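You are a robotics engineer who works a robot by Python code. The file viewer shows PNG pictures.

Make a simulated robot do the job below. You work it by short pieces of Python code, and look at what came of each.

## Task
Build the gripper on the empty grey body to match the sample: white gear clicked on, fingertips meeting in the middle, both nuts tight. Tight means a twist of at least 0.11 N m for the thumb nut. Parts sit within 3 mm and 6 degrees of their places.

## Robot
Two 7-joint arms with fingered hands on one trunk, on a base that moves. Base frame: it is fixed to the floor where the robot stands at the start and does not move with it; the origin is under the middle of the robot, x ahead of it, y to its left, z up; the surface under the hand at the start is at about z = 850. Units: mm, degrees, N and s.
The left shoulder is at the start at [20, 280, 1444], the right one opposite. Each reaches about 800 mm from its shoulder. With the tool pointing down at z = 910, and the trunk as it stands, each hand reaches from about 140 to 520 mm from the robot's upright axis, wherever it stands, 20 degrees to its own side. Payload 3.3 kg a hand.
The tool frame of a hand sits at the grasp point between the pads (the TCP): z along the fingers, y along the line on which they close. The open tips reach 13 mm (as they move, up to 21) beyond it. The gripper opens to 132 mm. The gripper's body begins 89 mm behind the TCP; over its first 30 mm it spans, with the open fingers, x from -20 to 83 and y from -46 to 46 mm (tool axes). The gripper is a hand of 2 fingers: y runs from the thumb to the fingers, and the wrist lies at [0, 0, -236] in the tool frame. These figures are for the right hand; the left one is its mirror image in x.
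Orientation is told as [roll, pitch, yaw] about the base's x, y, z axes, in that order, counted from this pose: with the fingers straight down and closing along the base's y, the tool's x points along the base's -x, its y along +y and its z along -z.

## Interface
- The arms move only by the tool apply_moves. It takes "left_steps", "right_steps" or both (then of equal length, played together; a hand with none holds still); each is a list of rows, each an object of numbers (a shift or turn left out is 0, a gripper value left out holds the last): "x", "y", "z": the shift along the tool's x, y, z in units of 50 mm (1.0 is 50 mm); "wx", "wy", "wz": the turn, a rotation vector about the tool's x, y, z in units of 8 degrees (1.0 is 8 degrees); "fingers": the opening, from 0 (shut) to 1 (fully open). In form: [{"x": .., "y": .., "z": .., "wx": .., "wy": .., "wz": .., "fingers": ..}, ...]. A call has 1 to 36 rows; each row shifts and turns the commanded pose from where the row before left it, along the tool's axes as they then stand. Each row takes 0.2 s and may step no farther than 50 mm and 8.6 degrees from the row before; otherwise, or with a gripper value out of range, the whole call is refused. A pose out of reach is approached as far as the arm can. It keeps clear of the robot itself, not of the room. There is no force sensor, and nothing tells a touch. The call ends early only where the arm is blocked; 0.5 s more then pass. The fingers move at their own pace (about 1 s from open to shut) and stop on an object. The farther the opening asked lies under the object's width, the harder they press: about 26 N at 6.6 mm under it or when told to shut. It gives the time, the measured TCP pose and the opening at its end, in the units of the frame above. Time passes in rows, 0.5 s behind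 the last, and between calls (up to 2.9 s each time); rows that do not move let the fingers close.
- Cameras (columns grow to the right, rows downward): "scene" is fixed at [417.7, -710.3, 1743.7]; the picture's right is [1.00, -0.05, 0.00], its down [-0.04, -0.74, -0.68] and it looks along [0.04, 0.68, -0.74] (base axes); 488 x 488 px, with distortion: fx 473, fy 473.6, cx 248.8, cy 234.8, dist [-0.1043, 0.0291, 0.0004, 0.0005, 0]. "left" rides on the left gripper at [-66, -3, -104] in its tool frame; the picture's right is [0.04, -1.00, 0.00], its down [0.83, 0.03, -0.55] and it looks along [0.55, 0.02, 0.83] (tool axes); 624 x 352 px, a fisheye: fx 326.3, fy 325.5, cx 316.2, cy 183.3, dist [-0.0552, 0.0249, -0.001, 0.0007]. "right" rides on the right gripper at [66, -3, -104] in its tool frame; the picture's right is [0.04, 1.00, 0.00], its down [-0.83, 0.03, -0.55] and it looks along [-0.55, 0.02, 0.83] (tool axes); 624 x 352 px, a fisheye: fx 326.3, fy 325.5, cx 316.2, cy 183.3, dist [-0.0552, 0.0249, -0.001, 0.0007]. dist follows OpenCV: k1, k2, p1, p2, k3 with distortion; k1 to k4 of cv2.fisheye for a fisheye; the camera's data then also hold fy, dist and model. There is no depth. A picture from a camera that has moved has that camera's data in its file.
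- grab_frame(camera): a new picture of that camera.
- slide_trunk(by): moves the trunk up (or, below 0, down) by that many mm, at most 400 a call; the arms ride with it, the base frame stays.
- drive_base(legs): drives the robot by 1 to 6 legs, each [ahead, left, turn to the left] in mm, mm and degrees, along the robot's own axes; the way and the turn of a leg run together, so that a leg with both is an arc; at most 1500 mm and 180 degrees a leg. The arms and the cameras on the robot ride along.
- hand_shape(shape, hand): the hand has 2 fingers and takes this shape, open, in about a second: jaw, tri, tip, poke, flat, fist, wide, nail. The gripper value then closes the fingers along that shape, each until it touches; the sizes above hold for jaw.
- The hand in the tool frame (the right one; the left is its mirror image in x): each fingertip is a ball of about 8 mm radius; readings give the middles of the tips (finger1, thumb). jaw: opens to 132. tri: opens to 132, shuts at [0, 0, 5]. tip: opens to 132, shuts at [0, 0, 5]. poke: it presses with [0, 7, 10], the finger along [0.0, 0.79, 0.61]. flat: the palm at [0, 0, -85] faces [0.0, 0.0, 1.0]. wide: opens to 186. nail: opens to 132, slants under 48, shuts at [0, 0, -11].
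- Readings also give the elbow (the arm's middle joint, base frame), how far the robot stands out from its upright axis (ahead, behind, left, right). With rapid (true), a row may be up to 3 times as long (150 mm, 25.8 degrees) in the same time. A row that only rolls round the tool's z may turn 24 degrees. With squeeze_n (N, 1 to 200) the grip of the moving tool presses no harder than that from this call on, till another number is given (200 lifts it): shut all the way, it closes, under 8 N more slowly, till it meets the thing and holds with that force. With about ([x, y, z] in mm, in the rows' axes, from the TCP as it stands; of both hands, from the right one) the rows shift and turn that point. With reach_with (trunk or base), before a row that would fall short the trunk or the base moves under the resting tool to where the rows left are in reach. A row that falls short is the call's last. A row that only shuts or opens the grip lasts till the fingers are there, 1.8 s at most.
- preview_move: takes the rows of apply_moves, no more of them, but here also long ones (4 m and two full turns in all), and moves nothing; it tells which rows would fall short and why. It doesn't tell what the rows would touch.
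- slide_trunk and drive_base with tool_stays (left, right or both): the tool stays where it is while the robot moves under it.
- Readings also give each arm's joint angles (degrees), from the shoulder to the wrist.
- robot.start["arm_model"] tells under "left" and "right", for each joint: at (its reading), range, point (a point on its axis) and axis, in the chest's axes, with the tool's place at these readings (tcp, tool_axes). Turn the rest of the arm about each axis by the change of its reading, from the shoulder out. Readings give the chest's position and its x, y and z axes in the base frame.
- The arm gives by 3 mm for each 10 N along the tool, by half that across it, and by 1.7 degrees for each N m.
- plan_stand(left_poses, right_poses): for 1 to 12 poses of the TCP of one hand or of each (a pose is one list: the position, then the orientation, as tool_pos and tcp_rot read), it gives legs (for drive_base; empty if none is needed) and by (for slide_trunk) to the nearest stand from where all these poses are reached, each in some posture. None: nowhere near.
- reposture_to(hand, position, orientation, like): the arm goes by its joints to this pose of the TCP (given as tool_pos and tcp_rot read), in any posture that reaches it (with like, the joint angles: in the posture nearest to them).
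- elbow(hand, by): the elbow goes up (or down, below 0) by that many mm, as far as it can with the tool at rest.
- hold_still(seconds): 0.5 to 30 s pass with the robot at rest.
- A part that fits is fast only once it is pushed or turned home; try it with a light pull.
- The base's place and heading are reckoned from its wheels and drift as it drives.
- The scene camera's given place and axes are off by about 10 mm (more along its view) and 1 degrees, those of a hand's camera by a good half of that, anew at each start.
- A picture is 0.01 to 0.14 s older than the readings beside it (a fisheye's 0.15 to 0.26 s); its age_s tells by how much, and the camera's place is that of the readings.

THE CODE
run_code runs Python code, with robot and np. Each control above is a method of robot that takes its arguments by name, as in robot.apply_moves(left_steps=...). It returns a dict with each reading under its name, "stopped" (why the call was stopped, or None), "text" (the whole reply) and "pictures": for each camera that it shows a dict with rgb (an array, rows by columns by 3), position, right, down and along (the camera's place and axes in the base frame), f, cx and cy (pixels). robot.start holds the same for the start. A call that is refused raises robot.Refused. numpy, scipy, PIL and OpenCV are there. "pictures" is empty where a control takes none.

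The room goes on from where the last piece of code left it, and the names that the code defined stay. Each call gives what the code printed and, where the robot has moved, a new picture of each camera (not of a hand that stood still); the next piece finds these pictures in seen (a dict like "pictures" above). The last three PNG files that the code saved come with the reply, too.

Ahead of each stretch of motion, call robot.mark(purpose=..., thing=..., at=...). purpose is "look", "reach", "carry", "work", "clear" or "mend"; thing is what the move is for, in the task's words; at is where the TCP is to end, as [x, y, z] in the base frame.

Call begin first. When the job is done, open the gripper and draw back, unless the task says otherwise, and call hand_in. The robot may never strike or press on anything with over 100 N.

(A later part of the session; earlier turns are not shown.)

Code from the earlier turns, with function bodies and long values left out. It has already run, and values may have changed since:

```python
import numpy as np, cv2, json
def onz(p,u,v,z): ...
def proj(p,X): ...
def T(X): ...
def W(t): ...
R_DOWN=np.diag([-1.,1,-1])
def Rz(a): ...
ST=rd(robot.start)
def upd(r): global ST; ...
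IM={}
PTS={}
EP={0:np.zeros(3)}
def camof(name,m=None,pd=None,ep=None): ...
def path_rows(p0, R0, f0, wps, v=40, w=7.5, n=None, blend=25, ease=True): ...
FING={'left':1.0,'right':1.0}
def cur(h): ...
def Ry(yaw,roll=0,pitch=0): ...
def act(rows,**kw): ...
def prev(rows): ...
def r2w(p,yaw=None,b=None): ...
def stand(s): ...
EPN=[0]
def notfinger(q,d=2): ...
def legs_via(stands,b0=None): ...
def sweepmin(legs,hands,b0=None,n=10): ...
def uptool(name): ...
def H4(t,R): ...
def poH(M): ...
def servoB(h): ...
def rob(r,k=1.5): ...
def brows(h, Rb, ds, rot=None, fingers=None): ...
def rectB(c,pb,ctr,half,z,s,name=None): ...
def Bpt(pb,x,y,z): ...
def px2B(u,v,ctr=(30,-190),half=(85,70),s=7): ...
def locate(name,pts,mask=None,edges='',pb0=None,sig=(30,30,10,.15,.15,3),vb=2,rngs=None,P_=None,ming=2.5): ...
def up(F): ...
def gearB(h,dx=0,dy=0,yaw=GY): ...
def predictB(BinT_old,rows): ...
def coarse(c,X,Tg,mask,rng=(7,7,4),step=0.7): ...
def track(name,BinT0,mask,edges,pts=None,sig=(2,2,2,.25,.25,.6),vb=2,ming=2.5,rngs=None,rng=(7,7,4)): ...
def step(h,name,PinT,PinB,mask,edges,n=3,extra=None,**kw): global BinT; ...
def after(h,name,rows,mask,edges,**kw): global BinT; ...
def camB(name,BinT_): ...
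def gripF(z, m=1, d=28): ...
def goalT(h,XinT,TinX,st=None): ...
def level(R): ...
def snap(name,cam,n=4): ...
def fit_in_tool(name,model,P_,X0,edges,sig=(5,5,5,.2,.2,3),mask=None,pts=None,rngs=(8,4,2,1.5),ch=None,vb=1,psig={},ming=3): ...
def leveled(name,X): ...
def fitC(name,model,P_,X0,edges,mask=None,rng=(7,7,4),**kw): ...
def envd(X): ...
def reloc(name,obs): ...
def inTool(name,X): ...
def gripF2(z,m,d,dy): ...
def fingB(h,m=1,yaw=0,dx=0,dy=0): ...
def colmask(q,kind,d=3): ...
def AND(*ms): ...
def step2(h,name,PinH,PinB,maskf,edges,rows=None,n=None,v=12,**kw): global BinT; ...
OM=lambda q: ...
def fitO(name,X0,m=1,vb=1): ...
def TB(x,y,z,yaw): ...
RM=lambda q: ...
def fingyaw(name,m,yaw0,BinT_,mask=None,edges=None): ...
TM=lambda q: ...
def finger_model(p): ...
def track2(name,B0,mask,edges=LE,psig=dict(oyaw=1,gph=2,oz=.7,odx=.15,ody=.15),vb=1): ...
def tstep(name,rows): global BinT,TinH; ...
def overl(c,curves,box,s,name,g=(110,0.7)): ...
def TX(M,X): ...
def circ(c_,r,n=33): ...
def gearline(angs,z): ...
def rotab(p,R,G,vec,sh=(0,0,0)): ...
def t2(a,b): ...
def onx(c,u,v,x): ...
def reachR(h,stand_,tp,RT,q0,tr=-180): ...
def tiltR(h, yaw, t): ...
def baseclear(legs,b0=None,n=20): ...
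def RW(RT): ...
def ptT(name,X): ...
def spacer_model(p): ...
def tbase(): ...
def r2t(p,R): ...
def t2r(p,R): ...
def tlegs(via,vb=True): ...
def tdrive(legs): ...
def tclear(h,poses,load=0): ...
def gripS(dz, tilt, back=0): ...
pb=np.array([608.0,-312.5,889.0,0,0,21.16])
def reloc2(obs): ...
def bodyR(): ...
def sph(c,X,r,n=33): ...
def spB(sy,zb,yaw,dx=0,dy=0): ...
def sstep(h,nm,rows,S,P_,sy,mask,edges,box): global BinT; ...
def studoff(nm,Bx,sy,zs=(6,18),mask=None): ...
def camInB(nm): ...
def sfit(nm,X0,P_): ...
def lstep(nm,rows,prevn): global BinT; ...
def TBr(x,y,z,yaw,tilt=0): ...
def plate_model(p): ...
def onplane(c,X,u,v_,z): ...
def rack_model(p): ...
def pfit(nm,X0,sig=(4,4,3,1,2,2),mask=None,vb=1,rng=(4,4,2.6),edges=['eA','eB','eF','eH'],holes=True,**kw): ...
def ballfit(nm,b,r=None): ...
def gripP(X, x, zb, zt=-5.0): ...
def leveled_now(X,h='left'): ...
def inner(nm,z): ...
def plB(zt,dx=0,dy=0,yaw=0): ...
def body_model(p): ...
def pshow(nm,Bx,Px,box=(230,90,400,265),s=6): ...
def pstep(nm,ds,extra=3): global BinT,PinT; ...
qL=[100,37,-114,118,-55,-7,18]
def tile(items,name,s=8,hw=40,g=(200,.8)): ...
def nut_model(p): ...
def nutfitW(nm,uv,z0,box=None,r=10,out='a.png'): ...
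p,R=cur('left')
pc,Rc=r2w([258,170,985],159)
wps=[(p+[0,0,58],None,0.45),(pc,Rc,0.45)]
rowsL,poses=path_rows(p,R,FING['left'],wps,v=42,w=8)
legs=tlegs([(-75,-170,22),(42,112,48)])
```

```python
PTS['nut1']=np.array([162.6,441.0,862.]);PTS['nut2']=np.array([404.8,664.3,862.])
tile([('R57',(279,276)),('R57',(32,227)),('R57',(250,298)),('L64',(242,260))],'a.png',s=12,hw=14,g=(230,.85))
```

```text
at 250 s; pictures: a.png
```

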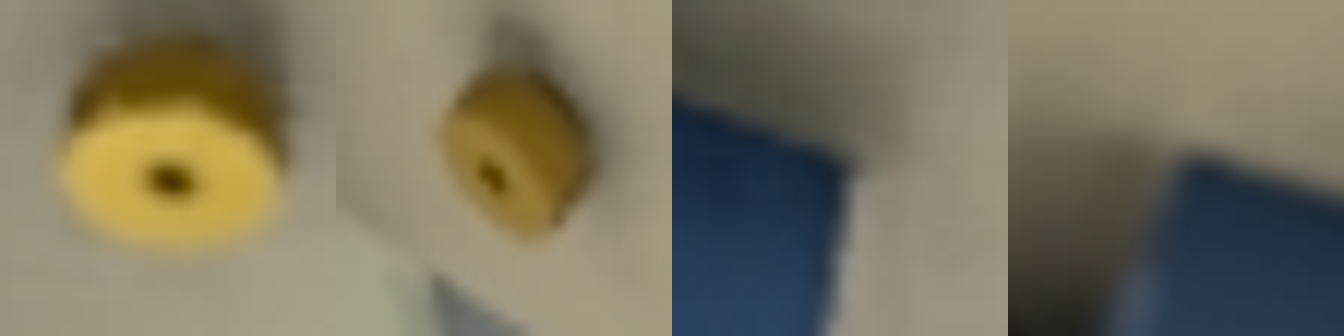

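```python
reloc2({'R57':{'nut1':(278.6,276.5),'nut2':(30.5,227.3),'boxc0':(250.7,297.0)},'L64':{'boxc0':(242.0,258.0)}})
print(tbase(),T(np.r_[tbase()[:2],0]),tbase()[2]-21.4)
c=camof('R57')
print('purple',T(onz(c,240,267,876)),T(onz(c,250,271,876)),T(onz(c,230,262,876)))
n1=T(PTS['nut1']);n2=T(PTS['nut2'])
print(T(r2t(*cur('right'))[0]))
for k in ['R47','R46','R48','R44','R56']: print(k,IM[k]['st']['right_shape'],IM[k]['st']['right_grip_width'],IM[k]['st']['right_fingertips'])
for k in ['L35','L34','L33','L36']: print(k,IM[k]['st']['left_shape'],IM[k]['st']['left_grip_width'],IM[k]['st']['left_fingertips'])
for k in ['R20','R30','R35','R40']: print(k,IM[k]['st']['right_shape'],IM[k]['st']['right_grip_width'],IM[k]['st']['right_fingertips'])
```

```text
before [-20.43  -8.28   2.7 ] drift [-14.19   1.89   3.47] res [ 0.56  1.03 -0.2   0.43  0.06  1.47 -1.86  1.7   0.27]
[ 16.21 121.59  68.17] [ 59.46 107.29   0.  ] 46.77002657484521
purple [355.9  341.13 876.  ] [345.78 341.34 876.  ] [366.34 339.74 876.  ]
[376.22 169.6  985.1 ]
R47 jaw 7.7 [[-0.2, 12.3, 4.3], [0.0, -11.2, 4.3]]
R46 jaw 26.5 [[0.4, 21.8, 4.8], [0.4, -21.9, 4.6]]
R48 jaw 7.2 [[-0.2, 12.3, 4.3], [0.0, -11.2, 4.3]]
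R44 nail 30.0 [[0.6, 24.8, -10.7], [-0.7, -23.4, -11.0]]
R56 jaw 22.7 [[0.1, 19.5, 4.9], [-0.1, -19.7, 3.8]]
L35 nail 8.6 [[-0.2, 11.2, -12.0], [-0.8, -12.9, -11.7]]
L34 nail 19.4 [[0.3, 17.0, -11.1], [-0.2, -18.9, -10.7]]
L33 nail 27.0 [[0.4, 20.9, -11.1], [-0.3, -21.5, -11.9]]
L36 nail 7.4 [[-0.3, 11.9, -11.4], [0.6, -12.2, -11.6]]
R20 jaw 36.8 [[0.6, 25.8, 4.8], [-0.1, -25.9, 5.6]]
R30 nail 3.6 [[0.3, 8.5, -11.0], [0.7, -11.8, -12.7]]
R35 nail 3.5 [[0.3, 8.5, -11.0], [0.7, -11.8, -12.7]]
R40 nail 23.3 [[0.1, 19.1, -11.2], [-0.1, -19.7, -11.1]]
at 250 s; pictures: none, as the robot has not moved
```

```python
p,R=cur('right')
pg,Rg=t2r(W([n1[0],n1[1],884]),RW(Ry(198)))
pm=pg+[0,0,60]+0.15*np.r_[(p-pg)[:2],0]
rows,poses=path_rows(p,R,1.0,[(pm,Rg,0.3),(pg,Rg,0.25)],v=42,w=8)
print(len(rows),tclear('right',poses));ok=prev({'right':rows})
print([ (np.round(T(r2t(*x)[0])),round(r_['fingers'],2)) for x,r_ in zip(poses,rows)])
```

```text
14 {'poster': 102, 'bluebox': 27}
every row is in reach
right fingertips at the last pose, as now bent (base frame): [[205.0, 415.0, 879.0], [183.0, 447.0, 880.0]]
[(array([374., 175., 984.]), 0.97), (array([370., 187., 980.]), 0.92), (array([365., 202., 977.]), 0.85), (array([360., 216., 973.]), 0.79), (array([355., 230., 969.]), 0.72), (array([350., 245., 965.]), 0.66), (array([345., 259., 961.]), 0.6), (array([340., 273., 958.]), 0.53), (array([335., 287., 954.]), 0.47), (array([330., 302., 950.]), 0.4), (array([325., 316., 946.]), 0.34), (array([319., 331., 927.]), 0.29), (array([315., 345., 898.]), 0.26), (array([312., 351., 884.]), 0.25)]
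at 250 s; pictures: scene
```

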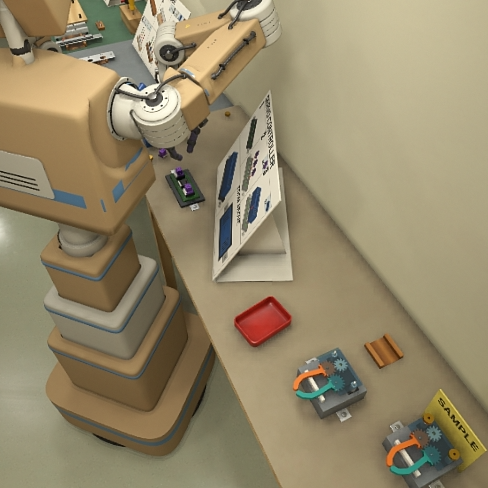

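```python
robot.mark(purpose='reach',thing='first thumb nut',at=[float(x) for x in pg-[0,0,36]])
r=upd(robot.hand_shape(shape='nail',hand='right'));FING['right']=1.0
r=act({'right':rows+[{}]*3},squeeze_n=10)
q=snap('R58','right',8)
def nutT(nm,X0,P_,sig=(6,6,6,.3,.3,.01),rng=(8,8,0.01),edges=('top','hole','bot'),vb=2,psig={},mask=None):
    c=uptool(nm);d=TX(np.linalg.inv(X0),c['position']);P_=dict(P_,a=np.degrees(np.arctan2(d[1],d[0])))
    X,v=fitC(nm,nut_model,P_,X0,list(edges),sig=sig,rng=rng,vb=vb,mask=mask or notfinger(IM[nm]),ming=2,psig=psig)
    return X,v
def nutshow(nm,X,v,extra=[],hw=55,s=8,out='a.png',g=(220,.8)):
    c=uptool(nm);cu=nut_model(v['P'])[1];u,vv=proj(c,[X[:3,3]])[0].astype(int)
    overl(c,[(TX(X,cu[k][0]),'lime') for k in('top','hole','bot')]+extra,(u-hw-15,vv-hw,u+hw+15,vv+hw),s,out,g=g)
NP=dict(r=9.05,rh=2.15,h=8,a=0,da=85)
```

```text
t 255.2 stopped None base [30.4, 119.4, 64.7] chest [32.3, 126.8, 1264.8]
right [195.2, 430.1, 885.8] [0.0, 0.1, -144.2] w 31.3 tips [[0.8, 23.9, -11.1], [0.1, -24.7, -11.2]] q [98.2, -12.9, -120.5, 81.8, -59.1, 11.2, -55.2] el [331.5, 308.9, 1288.6]
at 255 s; pictures: scene, right
```

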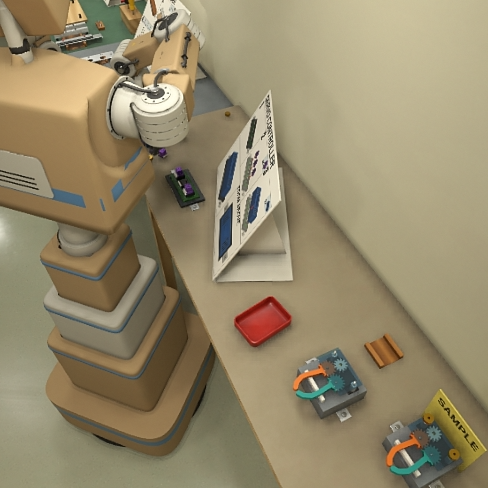

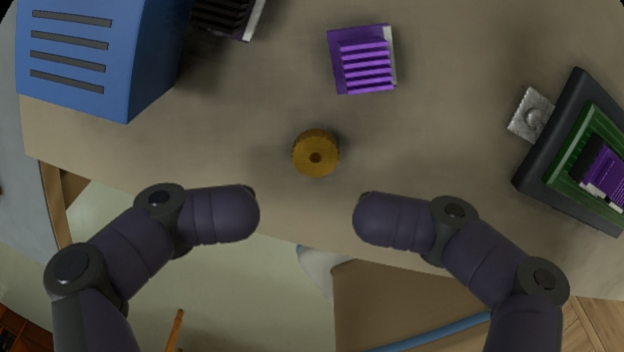

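```python
X0=inTool('R58',H4(PTS['nut1'],np.eye(3)));X0[:3,:3]=X0[:3,:3]@Rz(-poH(X0)[5]);print(poH(X0))
NinT,v=nutT('R58',X0,NP,sig=(6,6,.01,.3,.3,.01),psig=dict(r=.5,h=.5,rh=.3))
NinT2,v2=nutT('R58',NinT,NP,sig=(6,6,6,.3,.3,.01))
nutshow('R58',NinT,v)
```

```text
[ -0.27   0.81 -23.8   -0.05  -0.17   0.  ]
{'r': (9.01, 0.04), 'rh': (2.27, 0.05), 'h': (7.82, 0.23)}
R58 [ 0. -0.  0.  0. -0. -0.] {'top': (25, -0.02), 'hole': (14, 0.03), 'bot': (14, 0.01)}
pose [ -0.16   0.76 -23.81  -0.12  -0.14   0.  ] sd [0.05 0.04 0.01 0.28 0.29 0.01] cost 10.0
R58 [-0. -0.  0.  0.  0. -0.] {'top': (25, -0.01), 'hole': (14, 0.31), 'bot': (14, -0.06)}
pose [  0.16   0.78 -24.4   -0.18  -0.19   0.  ] sd [0.21 0.04 0.41 0.28 0.27 0.01] cost 13.1
at 255 s; pictures: a.png
```

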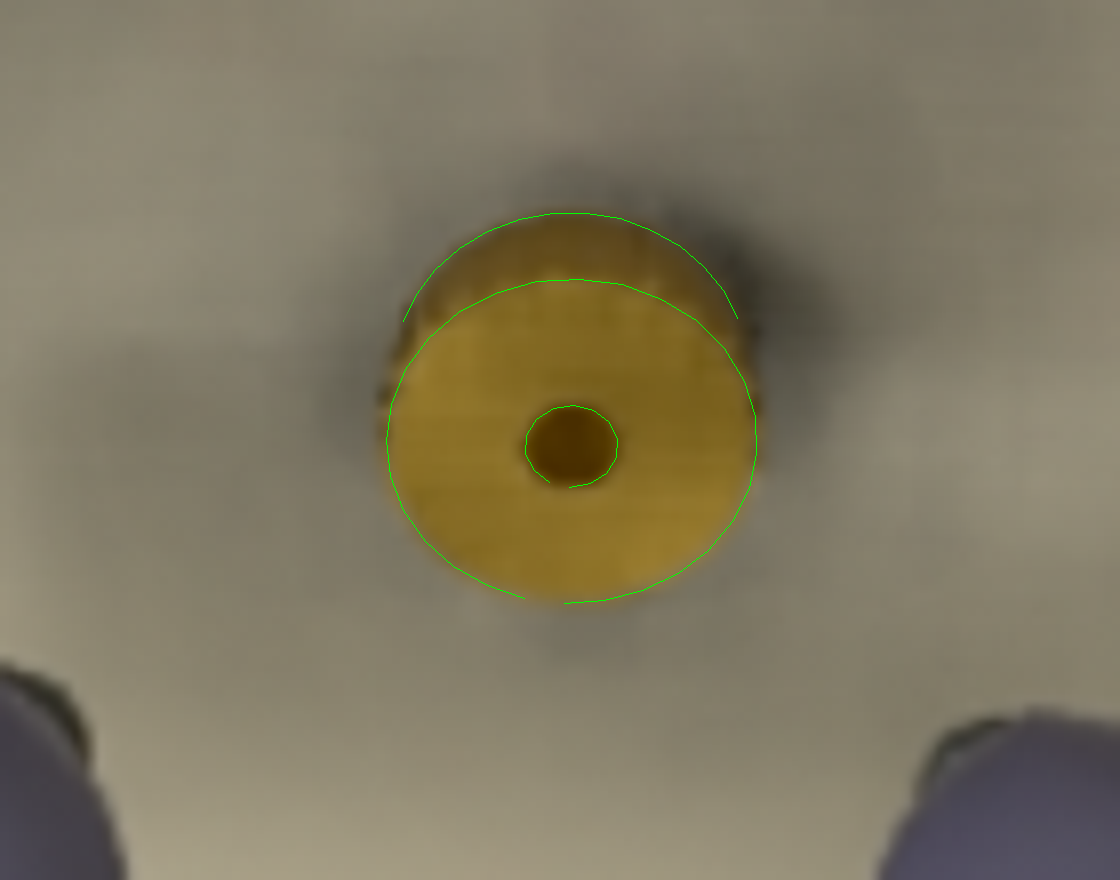

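```python
def trows(h,X,ds):
    # shifts given in the axes of frame X (X in the flipped tool frame)
    return brows(h,cur(h)[1]@R_DOWN@X[:3,:3],ds)
rows=trows('right',NinT,[(-0.1,1.1,-8),(0,0,-13),(0,0,-10),(0,0,-4.5)])+[{}]*3
r=act({'right':rows});q=snap('R59','right',8)
X0=predictB(NinT,rows);print('pred',poH(X0))
NinT,v=nutT('R59',X0,NP,sig=(4,4,3,.3,.3,.01),rng=(4,4,.01))
nutshow('R59',NinT,v,extra=[(sph(uptool('R59'),R_DOWN@np.array(t),8),'red') for t in ST['right_fingertips']],hw=70,s=6)
```

```text
t 256.6 stopped None base [30.4, 119.4, 64.7] chest [33.0, 127.0, 1262.3]
right [195.8, 428.9, 847.5] [0.0, 0.1, -144.2] w 31.3 tips [[0.8, 23.9, -11.1], [0.1, -24.7, -11.2]] q [92.2, -13.6, -122.2, 77.4, -58.4, 7.8, -58.2] el [329.5, 311.5, 1253.5]
pred [-0.14 -0.26 11.69 -0.12 -0.14  0.  ]
R59 [ 0.  0. -0.  0. -0.  0.] {'top': (25, -0.09), 'hole': (14, 0.5), 'bot': (14, -0.09)}
pose [ 0.46 -0.36 13.95 -0.25 -0.12  0.  ] sd [0.17 0.04 0.22 0.27 0.25 0.01] cost 21.9
at 257 s; pictures: scene, right, a.png
```

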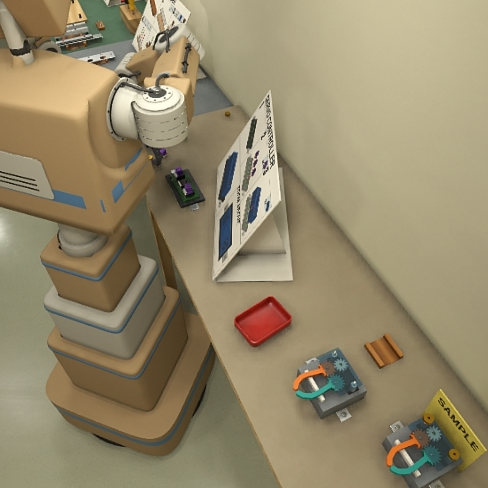

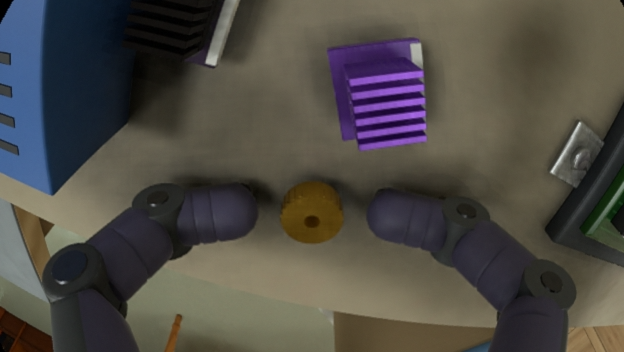

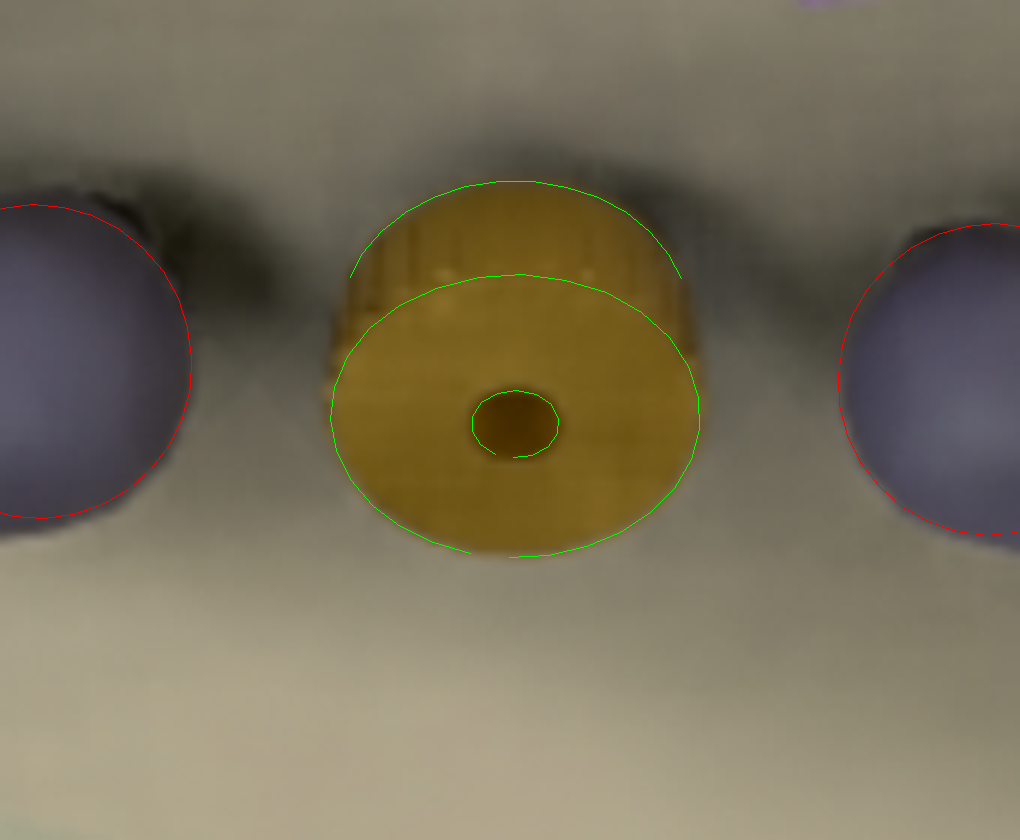

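```python
r=act({'right':[{'fingers':0.0},{},{}]},squeeze_n=5)
q=snap('R60','right',8)
NinT,v=nutT('R60',NinT,NP,sig=(3,3,2,3,5,.01),rng=(3,3,.01))
nutshow('R60',NinT,v,extra=[(sph(uptool('R60'),R_DOWN@np.array(t),8),'red') for t in ST['right_fingertips']],hw=70,s=6)
```

```text
t 258.4 stopped None base [30.4, 119.4, 64.7] chest [33.0, 127.0, 1262.3]
right [195.8, 428.8, 847.5] [0.0, 0.1, -144.2] w 12.7 tips [[0.2, 12.7, -11.7], [-0.1, -15.6, -11.3]] q [92.2, -13.6, -122.2, 77.4, -58.4, 7.8, -58.2] el [329.5, 311.5, 1253.5]
R60 [ 0.  0. -0. -0. -0.  0.] {'top': (16, -0.07), 'hole': (14, 0.49), 'bot': (13, 0.01)}
pose [ 0.53 -1.29 14.15  1.26 -0.02  0.  ] sd [0.19 0.05 0.25 0.7  0.45 0.01] cost 10.1
at 258 s; pictures: scene, right, a.png
```

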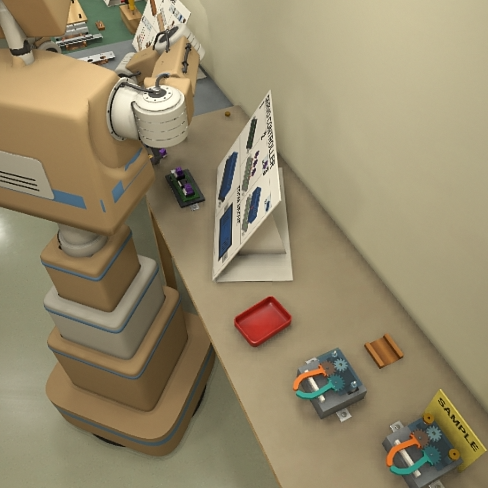

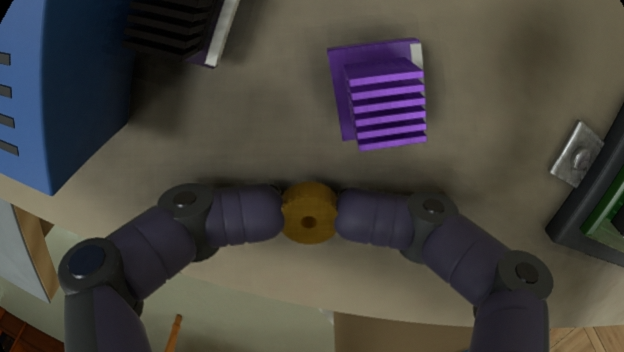

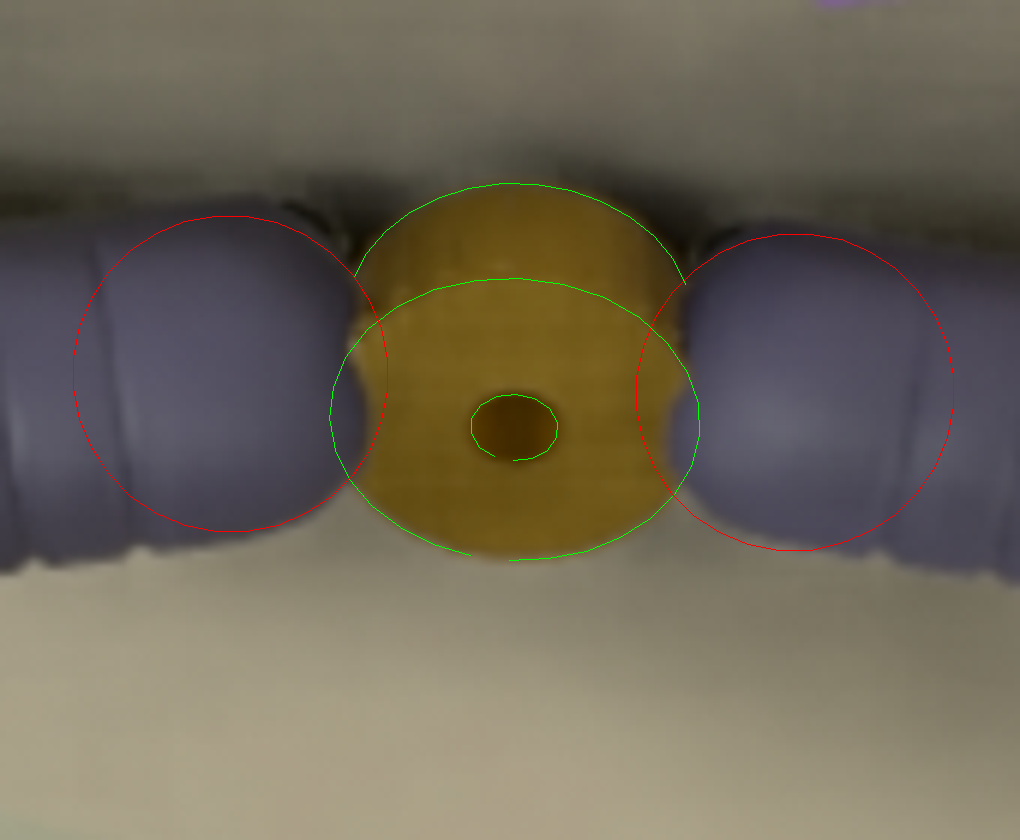

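```python
p,R=cur('right')
for ry in(151,120,180,210,240):
    pc,Rc=r2w([255,-185,985],ry)
    hands={'left':(*r2t(*cur('left')),0),'right':(*r2t(pc,Rc),0)}
    b0=tbase();legs=legs_via([(52,125,-14)],b0);l2=legs_via([(-75,-190,0),(25,-455,-3)],stand((52,125,-14)))
    hands2={'left':(*r2w([258,170,985],200,stand((52,125,-14))),0),'right':(*r2w([255,-185,985],ry,stand((52,125,-14))),0)}
    print(ry,np.round(legs),sweepmin(legs,hands,b0=b0,n=20),baseclear(legs,b0),sweepmin(l2,hands2,b0=stand((52,125,-14)),n=20))
Bt=T(pb[:3]);print(Bt)
s1=T(PTS['Bs1']);s2=T(PTS['Bs2']);print(s1,s2)
for st in[(25,-455,-3),(30,-480,0),(30,-500,0),(30,-520,0)]:
    print(st)
    for yaw in(90,180,240):print(' R',yaw,reachR('right',st,[s2[0],s2[1],915],Ry(yaw),[98,-12,-120,80,-59,11,75-yaw]))
    for yaw in(90,180,240):print(' L',yaw,reachR('left',st,[s1[0],s1[1],915],Ry(yaw),[100,37,-114,118,-55,-7,yaw-103]))
```

```text
151 [[ -2.  20. -61.]] {'left': 104, 'right': 61} {'l1': 62, 'l2': 566, 'l3': 112} {'left': 96, 'right': 102}
120 [[ -2.  20. -61.]] {'left': 104, 'right': 64} {'l1': 62, 'l2': 566, 'l3': 112} {'left': 96, 'right': 102}
180 [[ -2.  20. -61.]] {'left': 104, 'right': 69} {'l1': 62, 'l2': 566, 'l3': 112} {'left': 96, 'right': 98}
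210 [[ -2.  20. -61.]] {'left': 104, 'right': 58} {'l1': 62, 'l2': 566, 'l3': 112} {'left': 96, 'right': 107}
240 [[ -2.  20. -61.]] {'left': 104, 'right': 56} {'l1': 62, 'l2': 566, 'l3': 112} {'left': 96, 'right': 96}
[ 452.06 -512.8   889.  ]
[ 452.21 -477.33  921.47] [ 451.91 -548.27  921.47]
(25, -455, -3)
 R 90 (array([  99.,   -8., -123.,   65.,  -62.,   22.,  -17.]), 0.0, array([ 318., -690., 1294.]))
 R 180 (array([  99.,   -8., -123.,   65.,  -62.,   22., -107.]), 0.0, array([ 318., -690., 1294.]))
 R 240 (array([  99.,   -8., -123.,   65.,  -62.,   22., -167.]), 0.0, array([ 318., -690., 1294.]))
 L 90 (array([  94.,  -21., -121.,   47.,  -68.,   25.,  -15.]), 2.8, array([ 317., -320., 1271.]))
 L 180 (array([  94.,  -21., -121.,   47.,  -68.,   25.,   75.]), 2.8, array([ 317., -320., 1271.]))
 L 240 (array([  94.,  -21., -121.,   47.,  -68.,   25.,  135.]), 2.9, array([ 317., -320., 1271.]))
(30, -480, 0)
 R 90 (array([  99.,   -7., -121.,   68.,  -63.,   20.,  -12.]), 0.0, array([ 336., -703., 1294.]))
 R 180 (array([  99.,   -7., -121.,   68.,  -63.,   20., -102.]), 0.0, array([ 336., -703., 1294.]))
 R 240 (array([  99.,   -7., -121.,   68.,  -63.,   20., -162.]), 0.0, array([ 336., -703., 1294.]))
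 L 90 (array([  98.,  -21., -128.,   54.,  -59.,   30.,  -10.]), 0.0, array([ 315., -328., 1286.]))
 L 180 (array([  98.,  -21., -128.,   54.,  -59.,   30.,   80.]), 0.0, array([ 315., -328., 1286.]))
 L 240 (array([  98.,  -21., -128.,   54.,  -59.,   30.,  140.]), 0.0, array([ 315., -328., 1286.]))
(30, -500, 0)
 R 90 (array([  98.,  -11., -122.,   64.,  -63.,   22.,  -12.]), 0.0, array([ 331., -703., 1290.]))
 R 180 (array([  98.,  -11., -122.,   64.,  -63.,   22., -102.]), 0.0, array([ 331., -703., 1290.]))
 R 240 (array([  98.,  -11., -122.,   64.,  -63.,   22., -162.]), 0.0, array([ 331., -703., 1290.]))
 L 90 (array([  98.,  -16., -123.,   59.,  -62.,   25.,  -12.]), 0.0, array([ 325., -325., 1288.]))
 L 180 (array([  98.,  -16., -123.,   59.,  -62.,   25.,   78.]), 0.0, array([ 325., -325., 1288.]))
 L 240 (array([  98.,  -16., -123.,   59.,  -62.,   25.,  138.]), 0.0, array([ 324., -325., 1288.]))
(30, -520, 0)
 R 90 (array([  98.,  -16., -123.,   58.,  -63.,   25.,  -12.]), 0.0, array([ 324., -701., 1286.]))
 R 180 (array([  98.,  -16., -123.,   58.,  -63.,   25., -102.]), 0.0, array([ 324., -701., 1286.]))
 R 240 (array([  98.,  -16., -123.,   58.,  -63.,   25., -162.]), 0.0, array([ 324., -701., 1286.]))
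 L 90 (array([  98.,  -11., -121.,   63.,  -64.,   21.,  -13.]), 0.0, array([ 332., -323., 1289.]))
 L 180 (array([  98.,  -11., -121.,   63.,  -64.,   21.,   77.]), 0.0, array([ 332., -323., 1289.]))
 L 240 (array([  98.,  -11., -121.,   63.,  -64.,   21.,  137.]), 0.0, array([ 332., -323., 1289.]))
at 258 s; pictures: none, as the robot has not moved
```

```python
pc,Rc=r2w([255,-185,985],180)
robot.mark(purpose='carry',thing='first thumb nut',at=[float(x) for x in pc])
rows=[{},{'z':-0.12},{'z':-0.2},{'z':-0.4}]
p1=p+[0,0,36]
rows2,poses=path_rows(p1,R,0,[(p1+[0,0,50]+0.1*np.r_[(pc-p1)[:2],0],None,None),(pc,Rc,None)],v=36,w=7,ease=False)
rows2[-1]={k:v*0.6 for k,v in rows2[-1].items()};rows2.append({k:v*0.4/0.6 for k,v in rows2[-1].items()})
print(tclear('right',poses))
r=act({'right':rows+rows2+[{}]},squeeze_n=10)
q=snap('R61','right',8)
NinT,v=nutT('R61',NinT,NP,sig=(3,3,2,3,5,.01),rng=(3,3,.01))
nutshow('R61',NinT,v,extra=[(sph(uptool('R61'),R_DOWN@np.array(t),8),'red') for t in ST['right_fingertips']],hw=70,s=6)
```

```text
{'poster': 93, 'bluebox': 46}
t 261.6 stopped None base [30.4, 119.4, 64.7] chest [34.3, 126.5, 1263.1]
right [306.6, 272.1, 985.0] [-0.4, 0.0, -115.0] w 11.4 tips [[0.1, 12.1, -11.3], [-0.5, -16.0, -12.1]] q [114.9, 23.6, -110.6, 139.0, -66.4, 6.6, -67.4] el [487.4, 211.6, 1370.0]
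R61 [-0. -0. -0.  0.  0. -0.] {'top': (16, -0.09), 'hole': (14, 0.41), 'bot': (12, 0.07)}
pose [ 0.52 -1.4  14.32  0.39 -0.13  0.  ] sd [0.2  0.05 0.26 0.72 0.44 0.01] cost 10.1
at 262 s; pictures: scene, right, a.png
```

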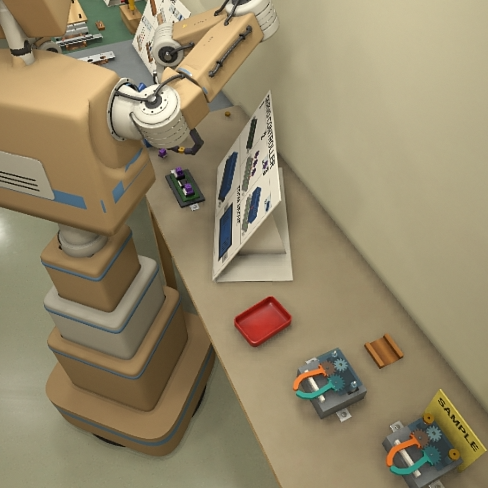

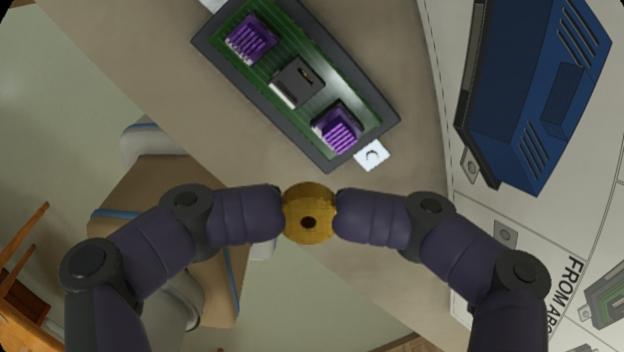

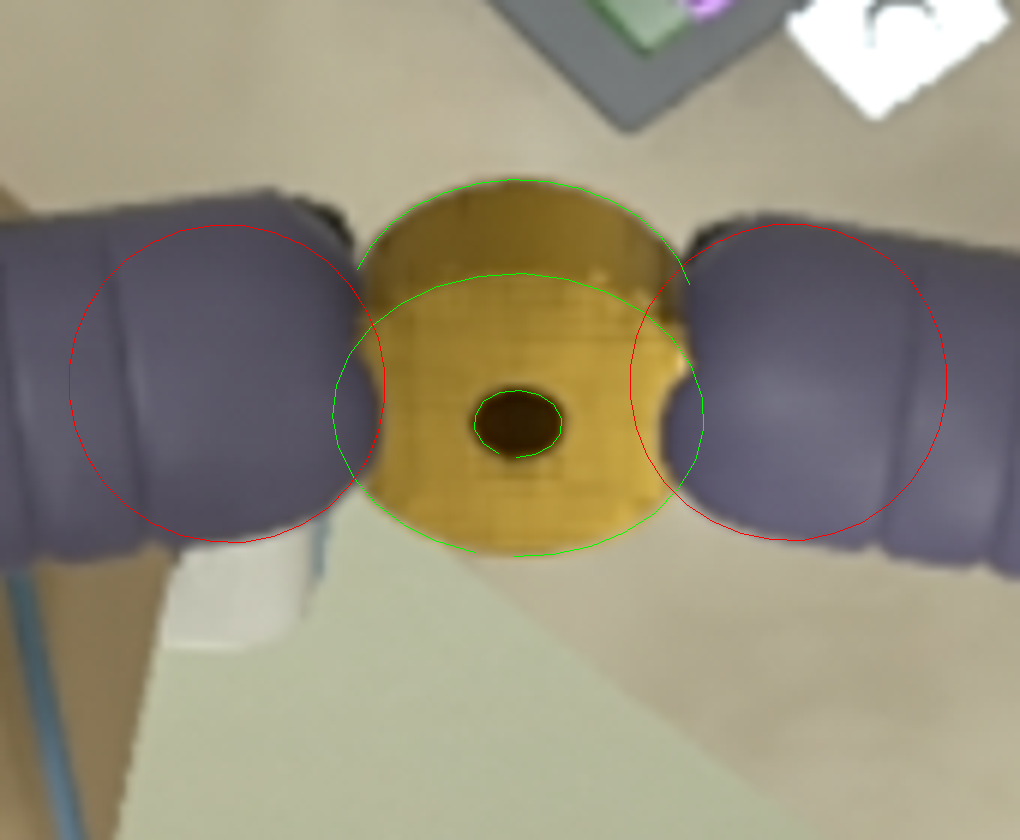

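```python
NR=NinT.copy()
legs=tlegs([(50,124,-14)])
robot.mark(purpose='reach',thing='second thumb nut',at=[405.0,664.0,848.0])
r=tdrive(legs);print(T(np.r_[tbase()[:2],0]),tbase()[2]-21.4)
q=snap('L65','left',6)
c=camof('L65');overl(c,[(sph(c,PTS[k],3),'lime') for k in('nut2','boxc0','boxc1') if (PTS[k]-c['position'])@np.array(c['along'])>0],(0,0,624,352),2,'a.png',g=(230,.85))
```

```text
[[-4.0, 20.0, -61.0]] {'left': 105, 'right': 69} {'l1': 63, 'l2': 566, 'l3': 112}
t 264.9 stopped None base [18.2, 133.3, 2.7] chest [23.5, 133.9, 1261.9]
left [265.2, 318.3, 987.8] [0.1, 0.0, 162.0] w 59.0 tips [[-0.3, 37.3, 4.7], [-1.2, -38.8, 4.0]] q [112.5, 21.6, -106.7, 137.2, -69.5, 7.7, 93.5] el [287.1, 508.0, 1359.4]
right [280.8, -39.2, 985.1] [-0.2, 0.0, -177.2] w 11.3 tips [[0.1, 12.1, -11.3], [-0.5, -16.0, -12.1]] q [115.0, 23.5, -110.5, 138.9, -66.4, 6.8, -67.3] el [311.4, -223.3, 1367.7]
[ 52.02 123.99   0.  ] -15.229973425154792
at 265 s; pictures: scene, right, left, a.png
```

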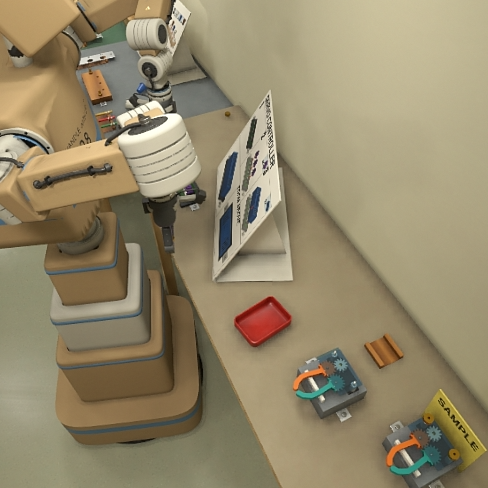

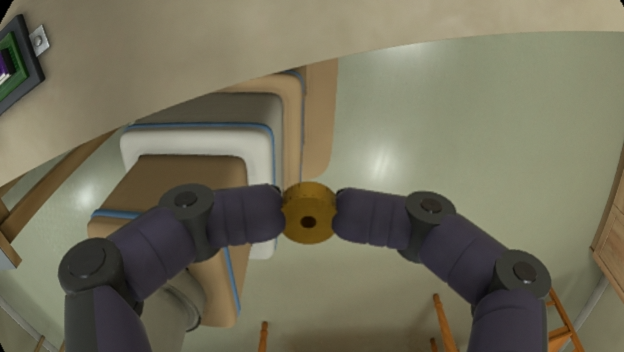

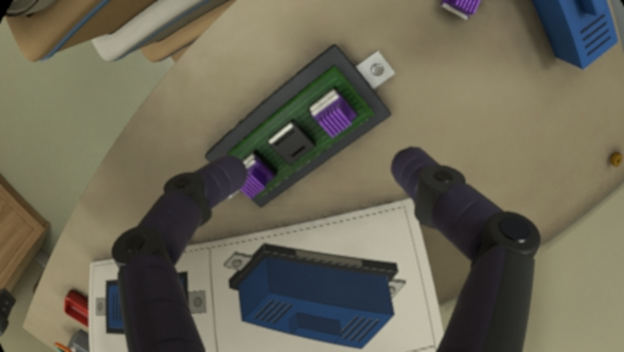

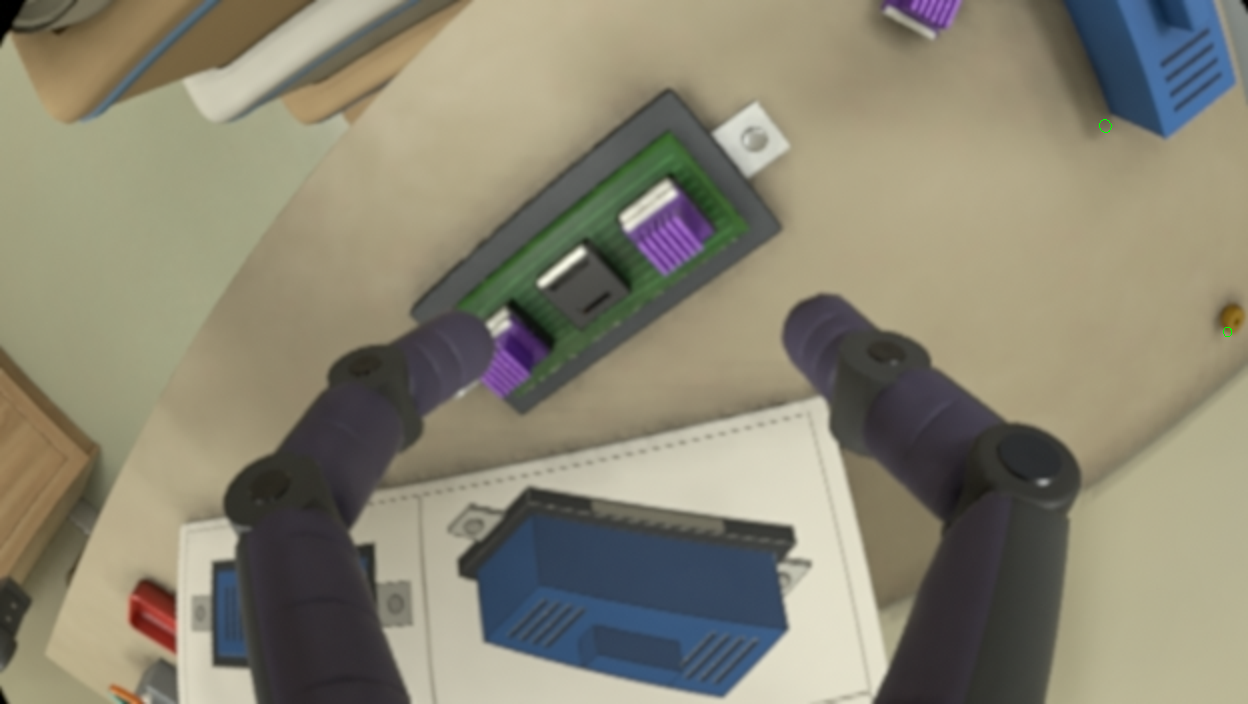

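```python
tile([('L65',(610,159)),('L65',(555,55)),('L65',(377,69)),('R61',(372,156)),('R58',(534,116))],'a.png',s=10,hw=14,g=(250,1.2))
```

```text
at 265 s; pictures: a.png
```

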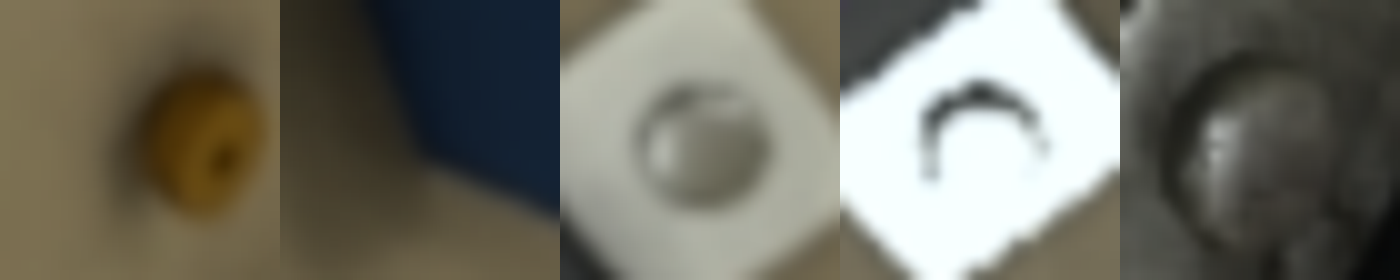

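```python
a=onz(camof('R61'),372,156.5,855);b=onz(camof('R58'),534,117.5,855);print(a,b)
PTS['bolt']=(a+b)/2
reloc2({'L65':{'nut2':(618.0,160.4),'boxc1':(554.6,56.3),'bolt':(376.9,69.2)}})
print(T(np.r_[tbase()[:2],0]),tbase()[2]-21.4)
p,R=cur('left')
RT=tiltR('left',148,3.5)
pg,Rg=t2r(W([n2[0]-14,n2[1],888]),RW(RT))
pm=t2r(W([n2[0]-60,n2[1]-30,950]),RW(RT))[0]
rows,poses=path_rows(p,R,1.0,[(pm,Rg,0.3),(pg,Rg,0.25)],v=42,w=8)
print(len(rows),tclear('left',poses));ok=prev({'left':rows})
print([ (np.round(T(r2t(*x)[0])),round(r_['fingers'],2)) for x,r_ in zip(poses,rows)])
print(reachR('left',(*T(np.r_[tbase()[:2],0])[:2],tbase()[2]-21.4),[n2[0],n2[1],847],RT,qL))
```

```text
[305.7  222.25 855.  ] [244.61 378.2  855.  ]
before [-15.01   1.13   3.47] drift [ 57.85 -96.56  11.96] res [ 11.36   8.05  40.41   0.94 -20.61   2.76   2.97]
[84.21  6.46  0.  ] -6.735991310440259
12 {'poster': 85, 'wall': 30, 'bluebox': 87}
every row is in reach
left fingertips at the last pose, as now bent (base frame): [[442.0, 643.0, 882.0], [471.0, 712.0, 883.0]]
[(array([368., 162., 986.]), 0.97), (array([388., 191., 982.]), 0.9), (array([411., 226., 978.]), 0.82), (array([435., 260., 973.]), 0.73), (array([458., 294., 969.]), 0.65), (array([482., 329., 965.]), 0.57), (array([506., 363., 960.]), 0.49), (array([529., 397., 956.]), 0.4), (array([553., 430., 950.]), 0.32), (array([576., 452., 927.]), 0.28), (array([596., 465., 901.]), 0.26), (array([605., 471., 888.]), 0.25)]
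(array([  83.,   32., -145.,   29.,  -41.,   44.,   -4.]), 0.1, array([ 403.,  391., 1213.]))
at 265 s; pictures: scene
```

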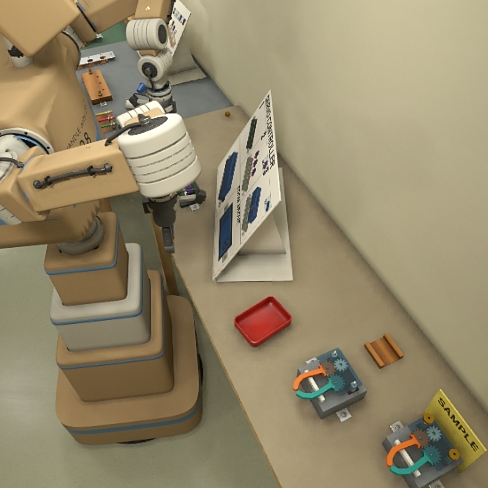

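```python
EP[EPN[0]]=np.array([-15.01,1.13,3.47]);PTS['bolt']=b
reloc2({'L65':{'nut2':(618.0,160.4),'boxc1':(554.6,56.3),'bolt':(376.9,69.2)}})
print(T(np.r_[tbase()[:2],0]),tbase()[2]-21.4)
pg,Rg=t2r(W([n2[0]-12,n2[1],888]),RW(RT))
pm=t2r(W([n2[0]-60,n2[1]-30,950]),RW(RT))[0]
rows,poses=path_rows(p,R,1.0,[(pm,Rg,0.3),(pg,Rg,0.25)],v=42,w=8)
print(len(rows),tclear('left',poses));ok=prev({'left':rows})
print([ (np.round(T(r2t(*x)[0])),round(r_['fingers'],2)) for x,r_ in zip(poses,rows)])
print(reachR('left',(*T(np.r_[tbase()[:2],0])[:2],tbase()[2]-21.4),[n2[0],n2[1],847],RT,qL))
```

```text
before [-15.01   1.13   3.47] drift [-14.34   0.57   2.79] res [-1.14 -0.6   0.09  0.04  0.3   0.08 -0.24]
[ 52.44 123.23   0.  ] -15.910033837317284
11 {'poster': 114, 'wall': 28, 'bluebox': 80}
every row is in reach
left fingertips at the last pose, as now bent (base frame): [[424.0, 604.0, 881.0], [442.0, 677.0, 882.0]]
[(array([357., 232., 986.]), 0.96), (array([381., 257., 981.]), 0.88), (array([410., 286., 976.]), 0.79), (array([438., 316., 971.]), 0.7), (array([467., 345., 966.]), 0.6), (array([496., 375., 961.]), 0.51), (array([524., 405., 956.]), 0.41), (array([552., 433., 949.]), 0.32), (array([578., 452., 926.]), 0.28), (array([598., 465., 900.]), 0.26), (array([607., 471., 888.]), 0.25)]
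(array([  90.,   43., -131.,   56.,  -50.,   21.,    5.]), 0.0, array([ 417.,  498., 1246.]))
at 265 s; pictures: scene
```

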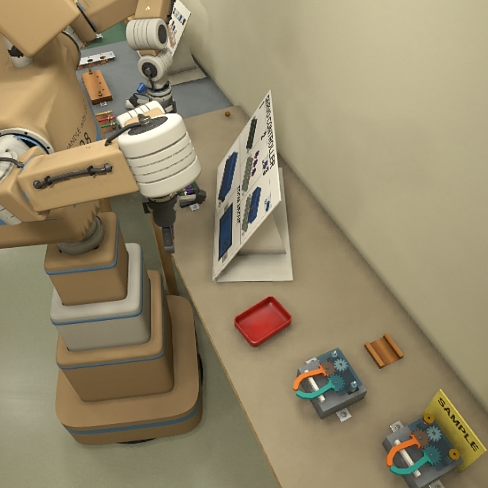

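```python
robot.mark(purpose='reach',thing='second thumb nut',at=[float(x) for x in t2r(W([n2[0],n2[1],848]),np.eye(3))[0]])
r=upd(robot.hand_shape(shape='nail',hand='left'));FING['left']=1.0
r=act({'left':rows+[{}]*3},squeeze_n=10)
q=snap('L66','left',8)
X0=inTool('L66',H4(PTS['nut2'],np.eye(3)));X0[:3,:3]=X0[:3,:3]@Rz(-poH(X0)[5]);print(poH(X0))
NinT,v=nutT('L66',X0,NP,sig=(6,6,.01,.3,.3,.01),psig=dict(r=.5,h=.5,rh=.3),edges=('top','hole'))
nutshow('L66',NinT,v)
```

```text
t 269.4 stopped None base [18.2, 133.3, 2.7] chest [23.8, 134.9, 1259.5]
left [432.9, 639.4, 885.9] [0.2, 3.6, 166.5] w 32.8 tips [[0.1, 25.0, -11.4], [-0.4, -25.3, -10.6]] q [99.1, 50.0, -127.0, 69.2, -59.0, 15.3, 6.3] el [225.2, 632.9, 1272.7]
[ -8.45  -6.75 -24.41  -0.18  -3.57  -0.02]
{'r': (8.98, 0.05), 'rh': (2.12, 0.06), 'h': (8.0, 0.5)}
L66 [-0.  0.  0. -0.  0. -0.] {'top': (28, -0.0), 'hole': (14, -0.0)}
pose [ -8.4   -8.03 -24.42  -0.18  -3.65  -0.02] sd [0.06 0.05 0.01 0.29 0.29 0.01] cost 6.4
at 269 s; pictures: scene, left, a.png
```

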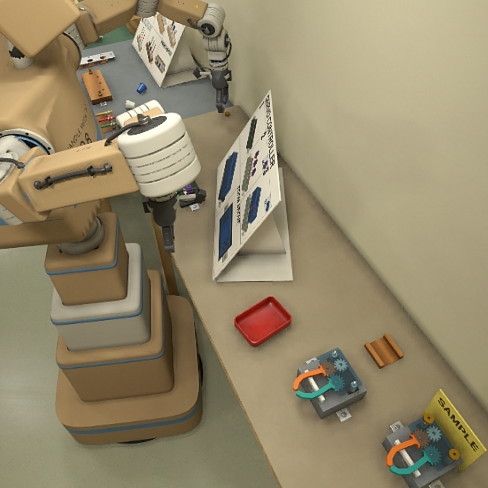

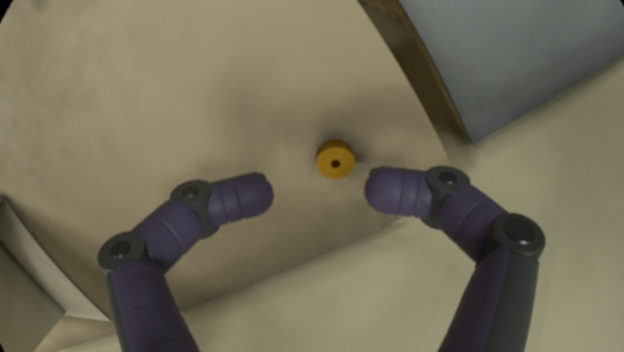

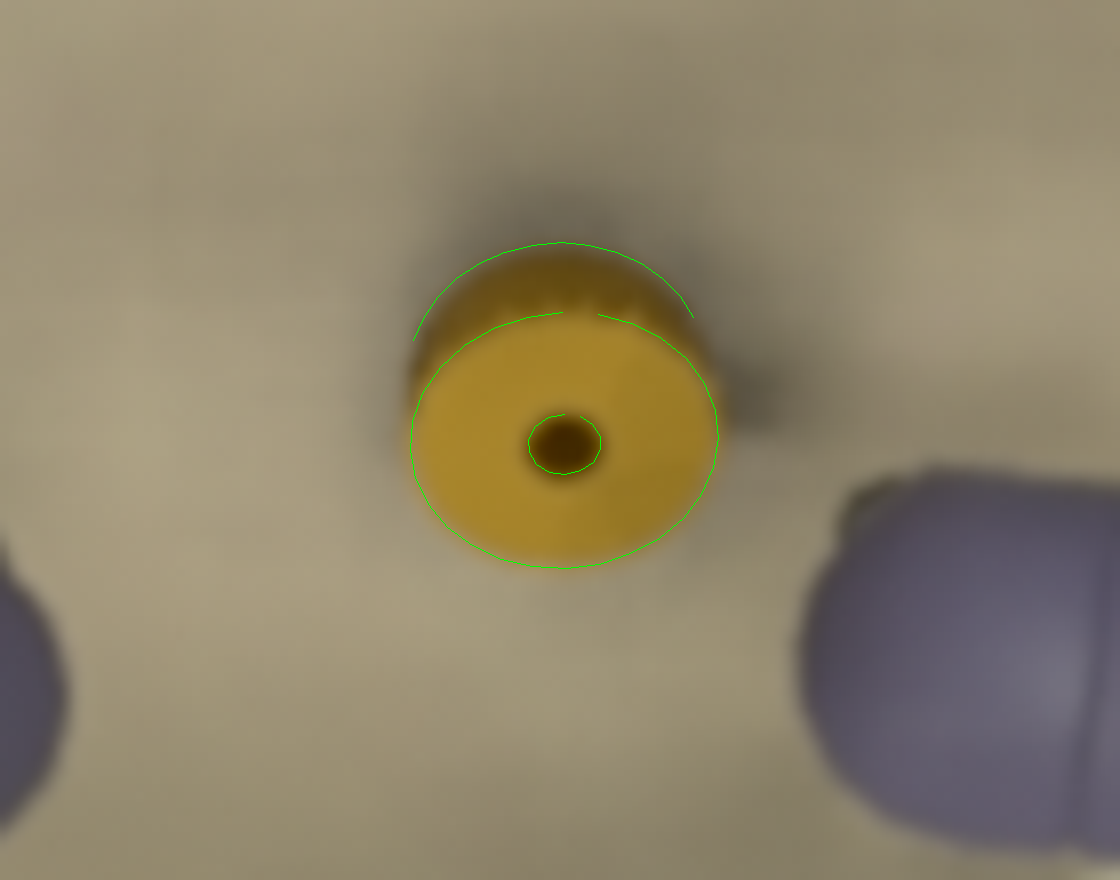

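```python
c=camof('L66');print([T(onz(c,u,v,850)) for u,v in((390,228),(300,265),(210,303))],T(H4(*[c['tool'][0],c['tool'][1]@R_DOWN])[:3]@NinT[:,3]))
B=TX(np.linalg.inv(NinT),[0,-0.5,11.2]);d=np.array([0,0,-3.5])-B;print(B,d)
ds=[(d[0]*0.45,d[1]*0.45,-5),(d[0]*0.45,d[1]*0.45,-10),(d[0]*0.1,d[1]*0.1,-10),(0,0,-7),(0,0,d[2]+32+3)]
print(ds)
rows=trows('left',NinT,ds)+[{}]*3
r=act({'left':rows});q=snap('L67','left',8)
X0=predictB(NinT,rows);print('pred',poH(X0))
NinT,v=nutT('L67',X0,dict(NP,r=8.98),sig=(4,4,3,.3,.3,.01),rng=(4,4,.01),edges=('top','hole'))
nutshow('L67',NinT,v,extra=[(sph(uptool('L67'),R_DOWN@np.array(t),8),'red') for t in ST['left_fingertips']],hw=70,s=6)
```

```text
[array([686.45, 470.41, 850.  ]), array([683.23, 404.35, 850.  ]), array([685.65, 306.99, 850.  ])] [619.91 471.91 861.98]
[10.64  7.42 35.03] [-10.64  -7.42 -38.53]
[(np.float64(-4.789156063338536), np.float64(-3.3382515754777464), -5), (np.float64(-4.789156063338536), np.float64(-3.3382515754777464), -10), (np.float64(-1.0642569029641193), np.float64(-0.7418336834394993), -10), (0, 0, -7), (0, 0, np.float64(-3.5324245083596892))]
t 271.1 stopped None base [18.2, 133.3, 2.7] chest [23.9, 134.8, 1259.5]
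left [446.3, 644.0, 851.0] [0.2, 3.6, 166.5] w 32.8 tips [[0.1, 25.0, -11.4], [-0.4, -25.3, -10.6]] q [91.8, 45.3, -127.3, 58.9, -54.1, 18.5, 4.2] el [239.0, 613.5, 1248.0]
pred [-0.03 -0.5  11.7  -0.18 -3.65 -0.02]
L67 [-0. -0.  0.  0.  0.  0.] {'top': (28, -0.07), 'hole': (14, -0.01)}
pose [ 0.25 -0.78 11.54 -0.19 -3.73 -0.02] sd [0.3  0.04 0.42 0.28 0.28 0.01] cost 8.2
at 271 s; pictures: scene, left, a.png
```

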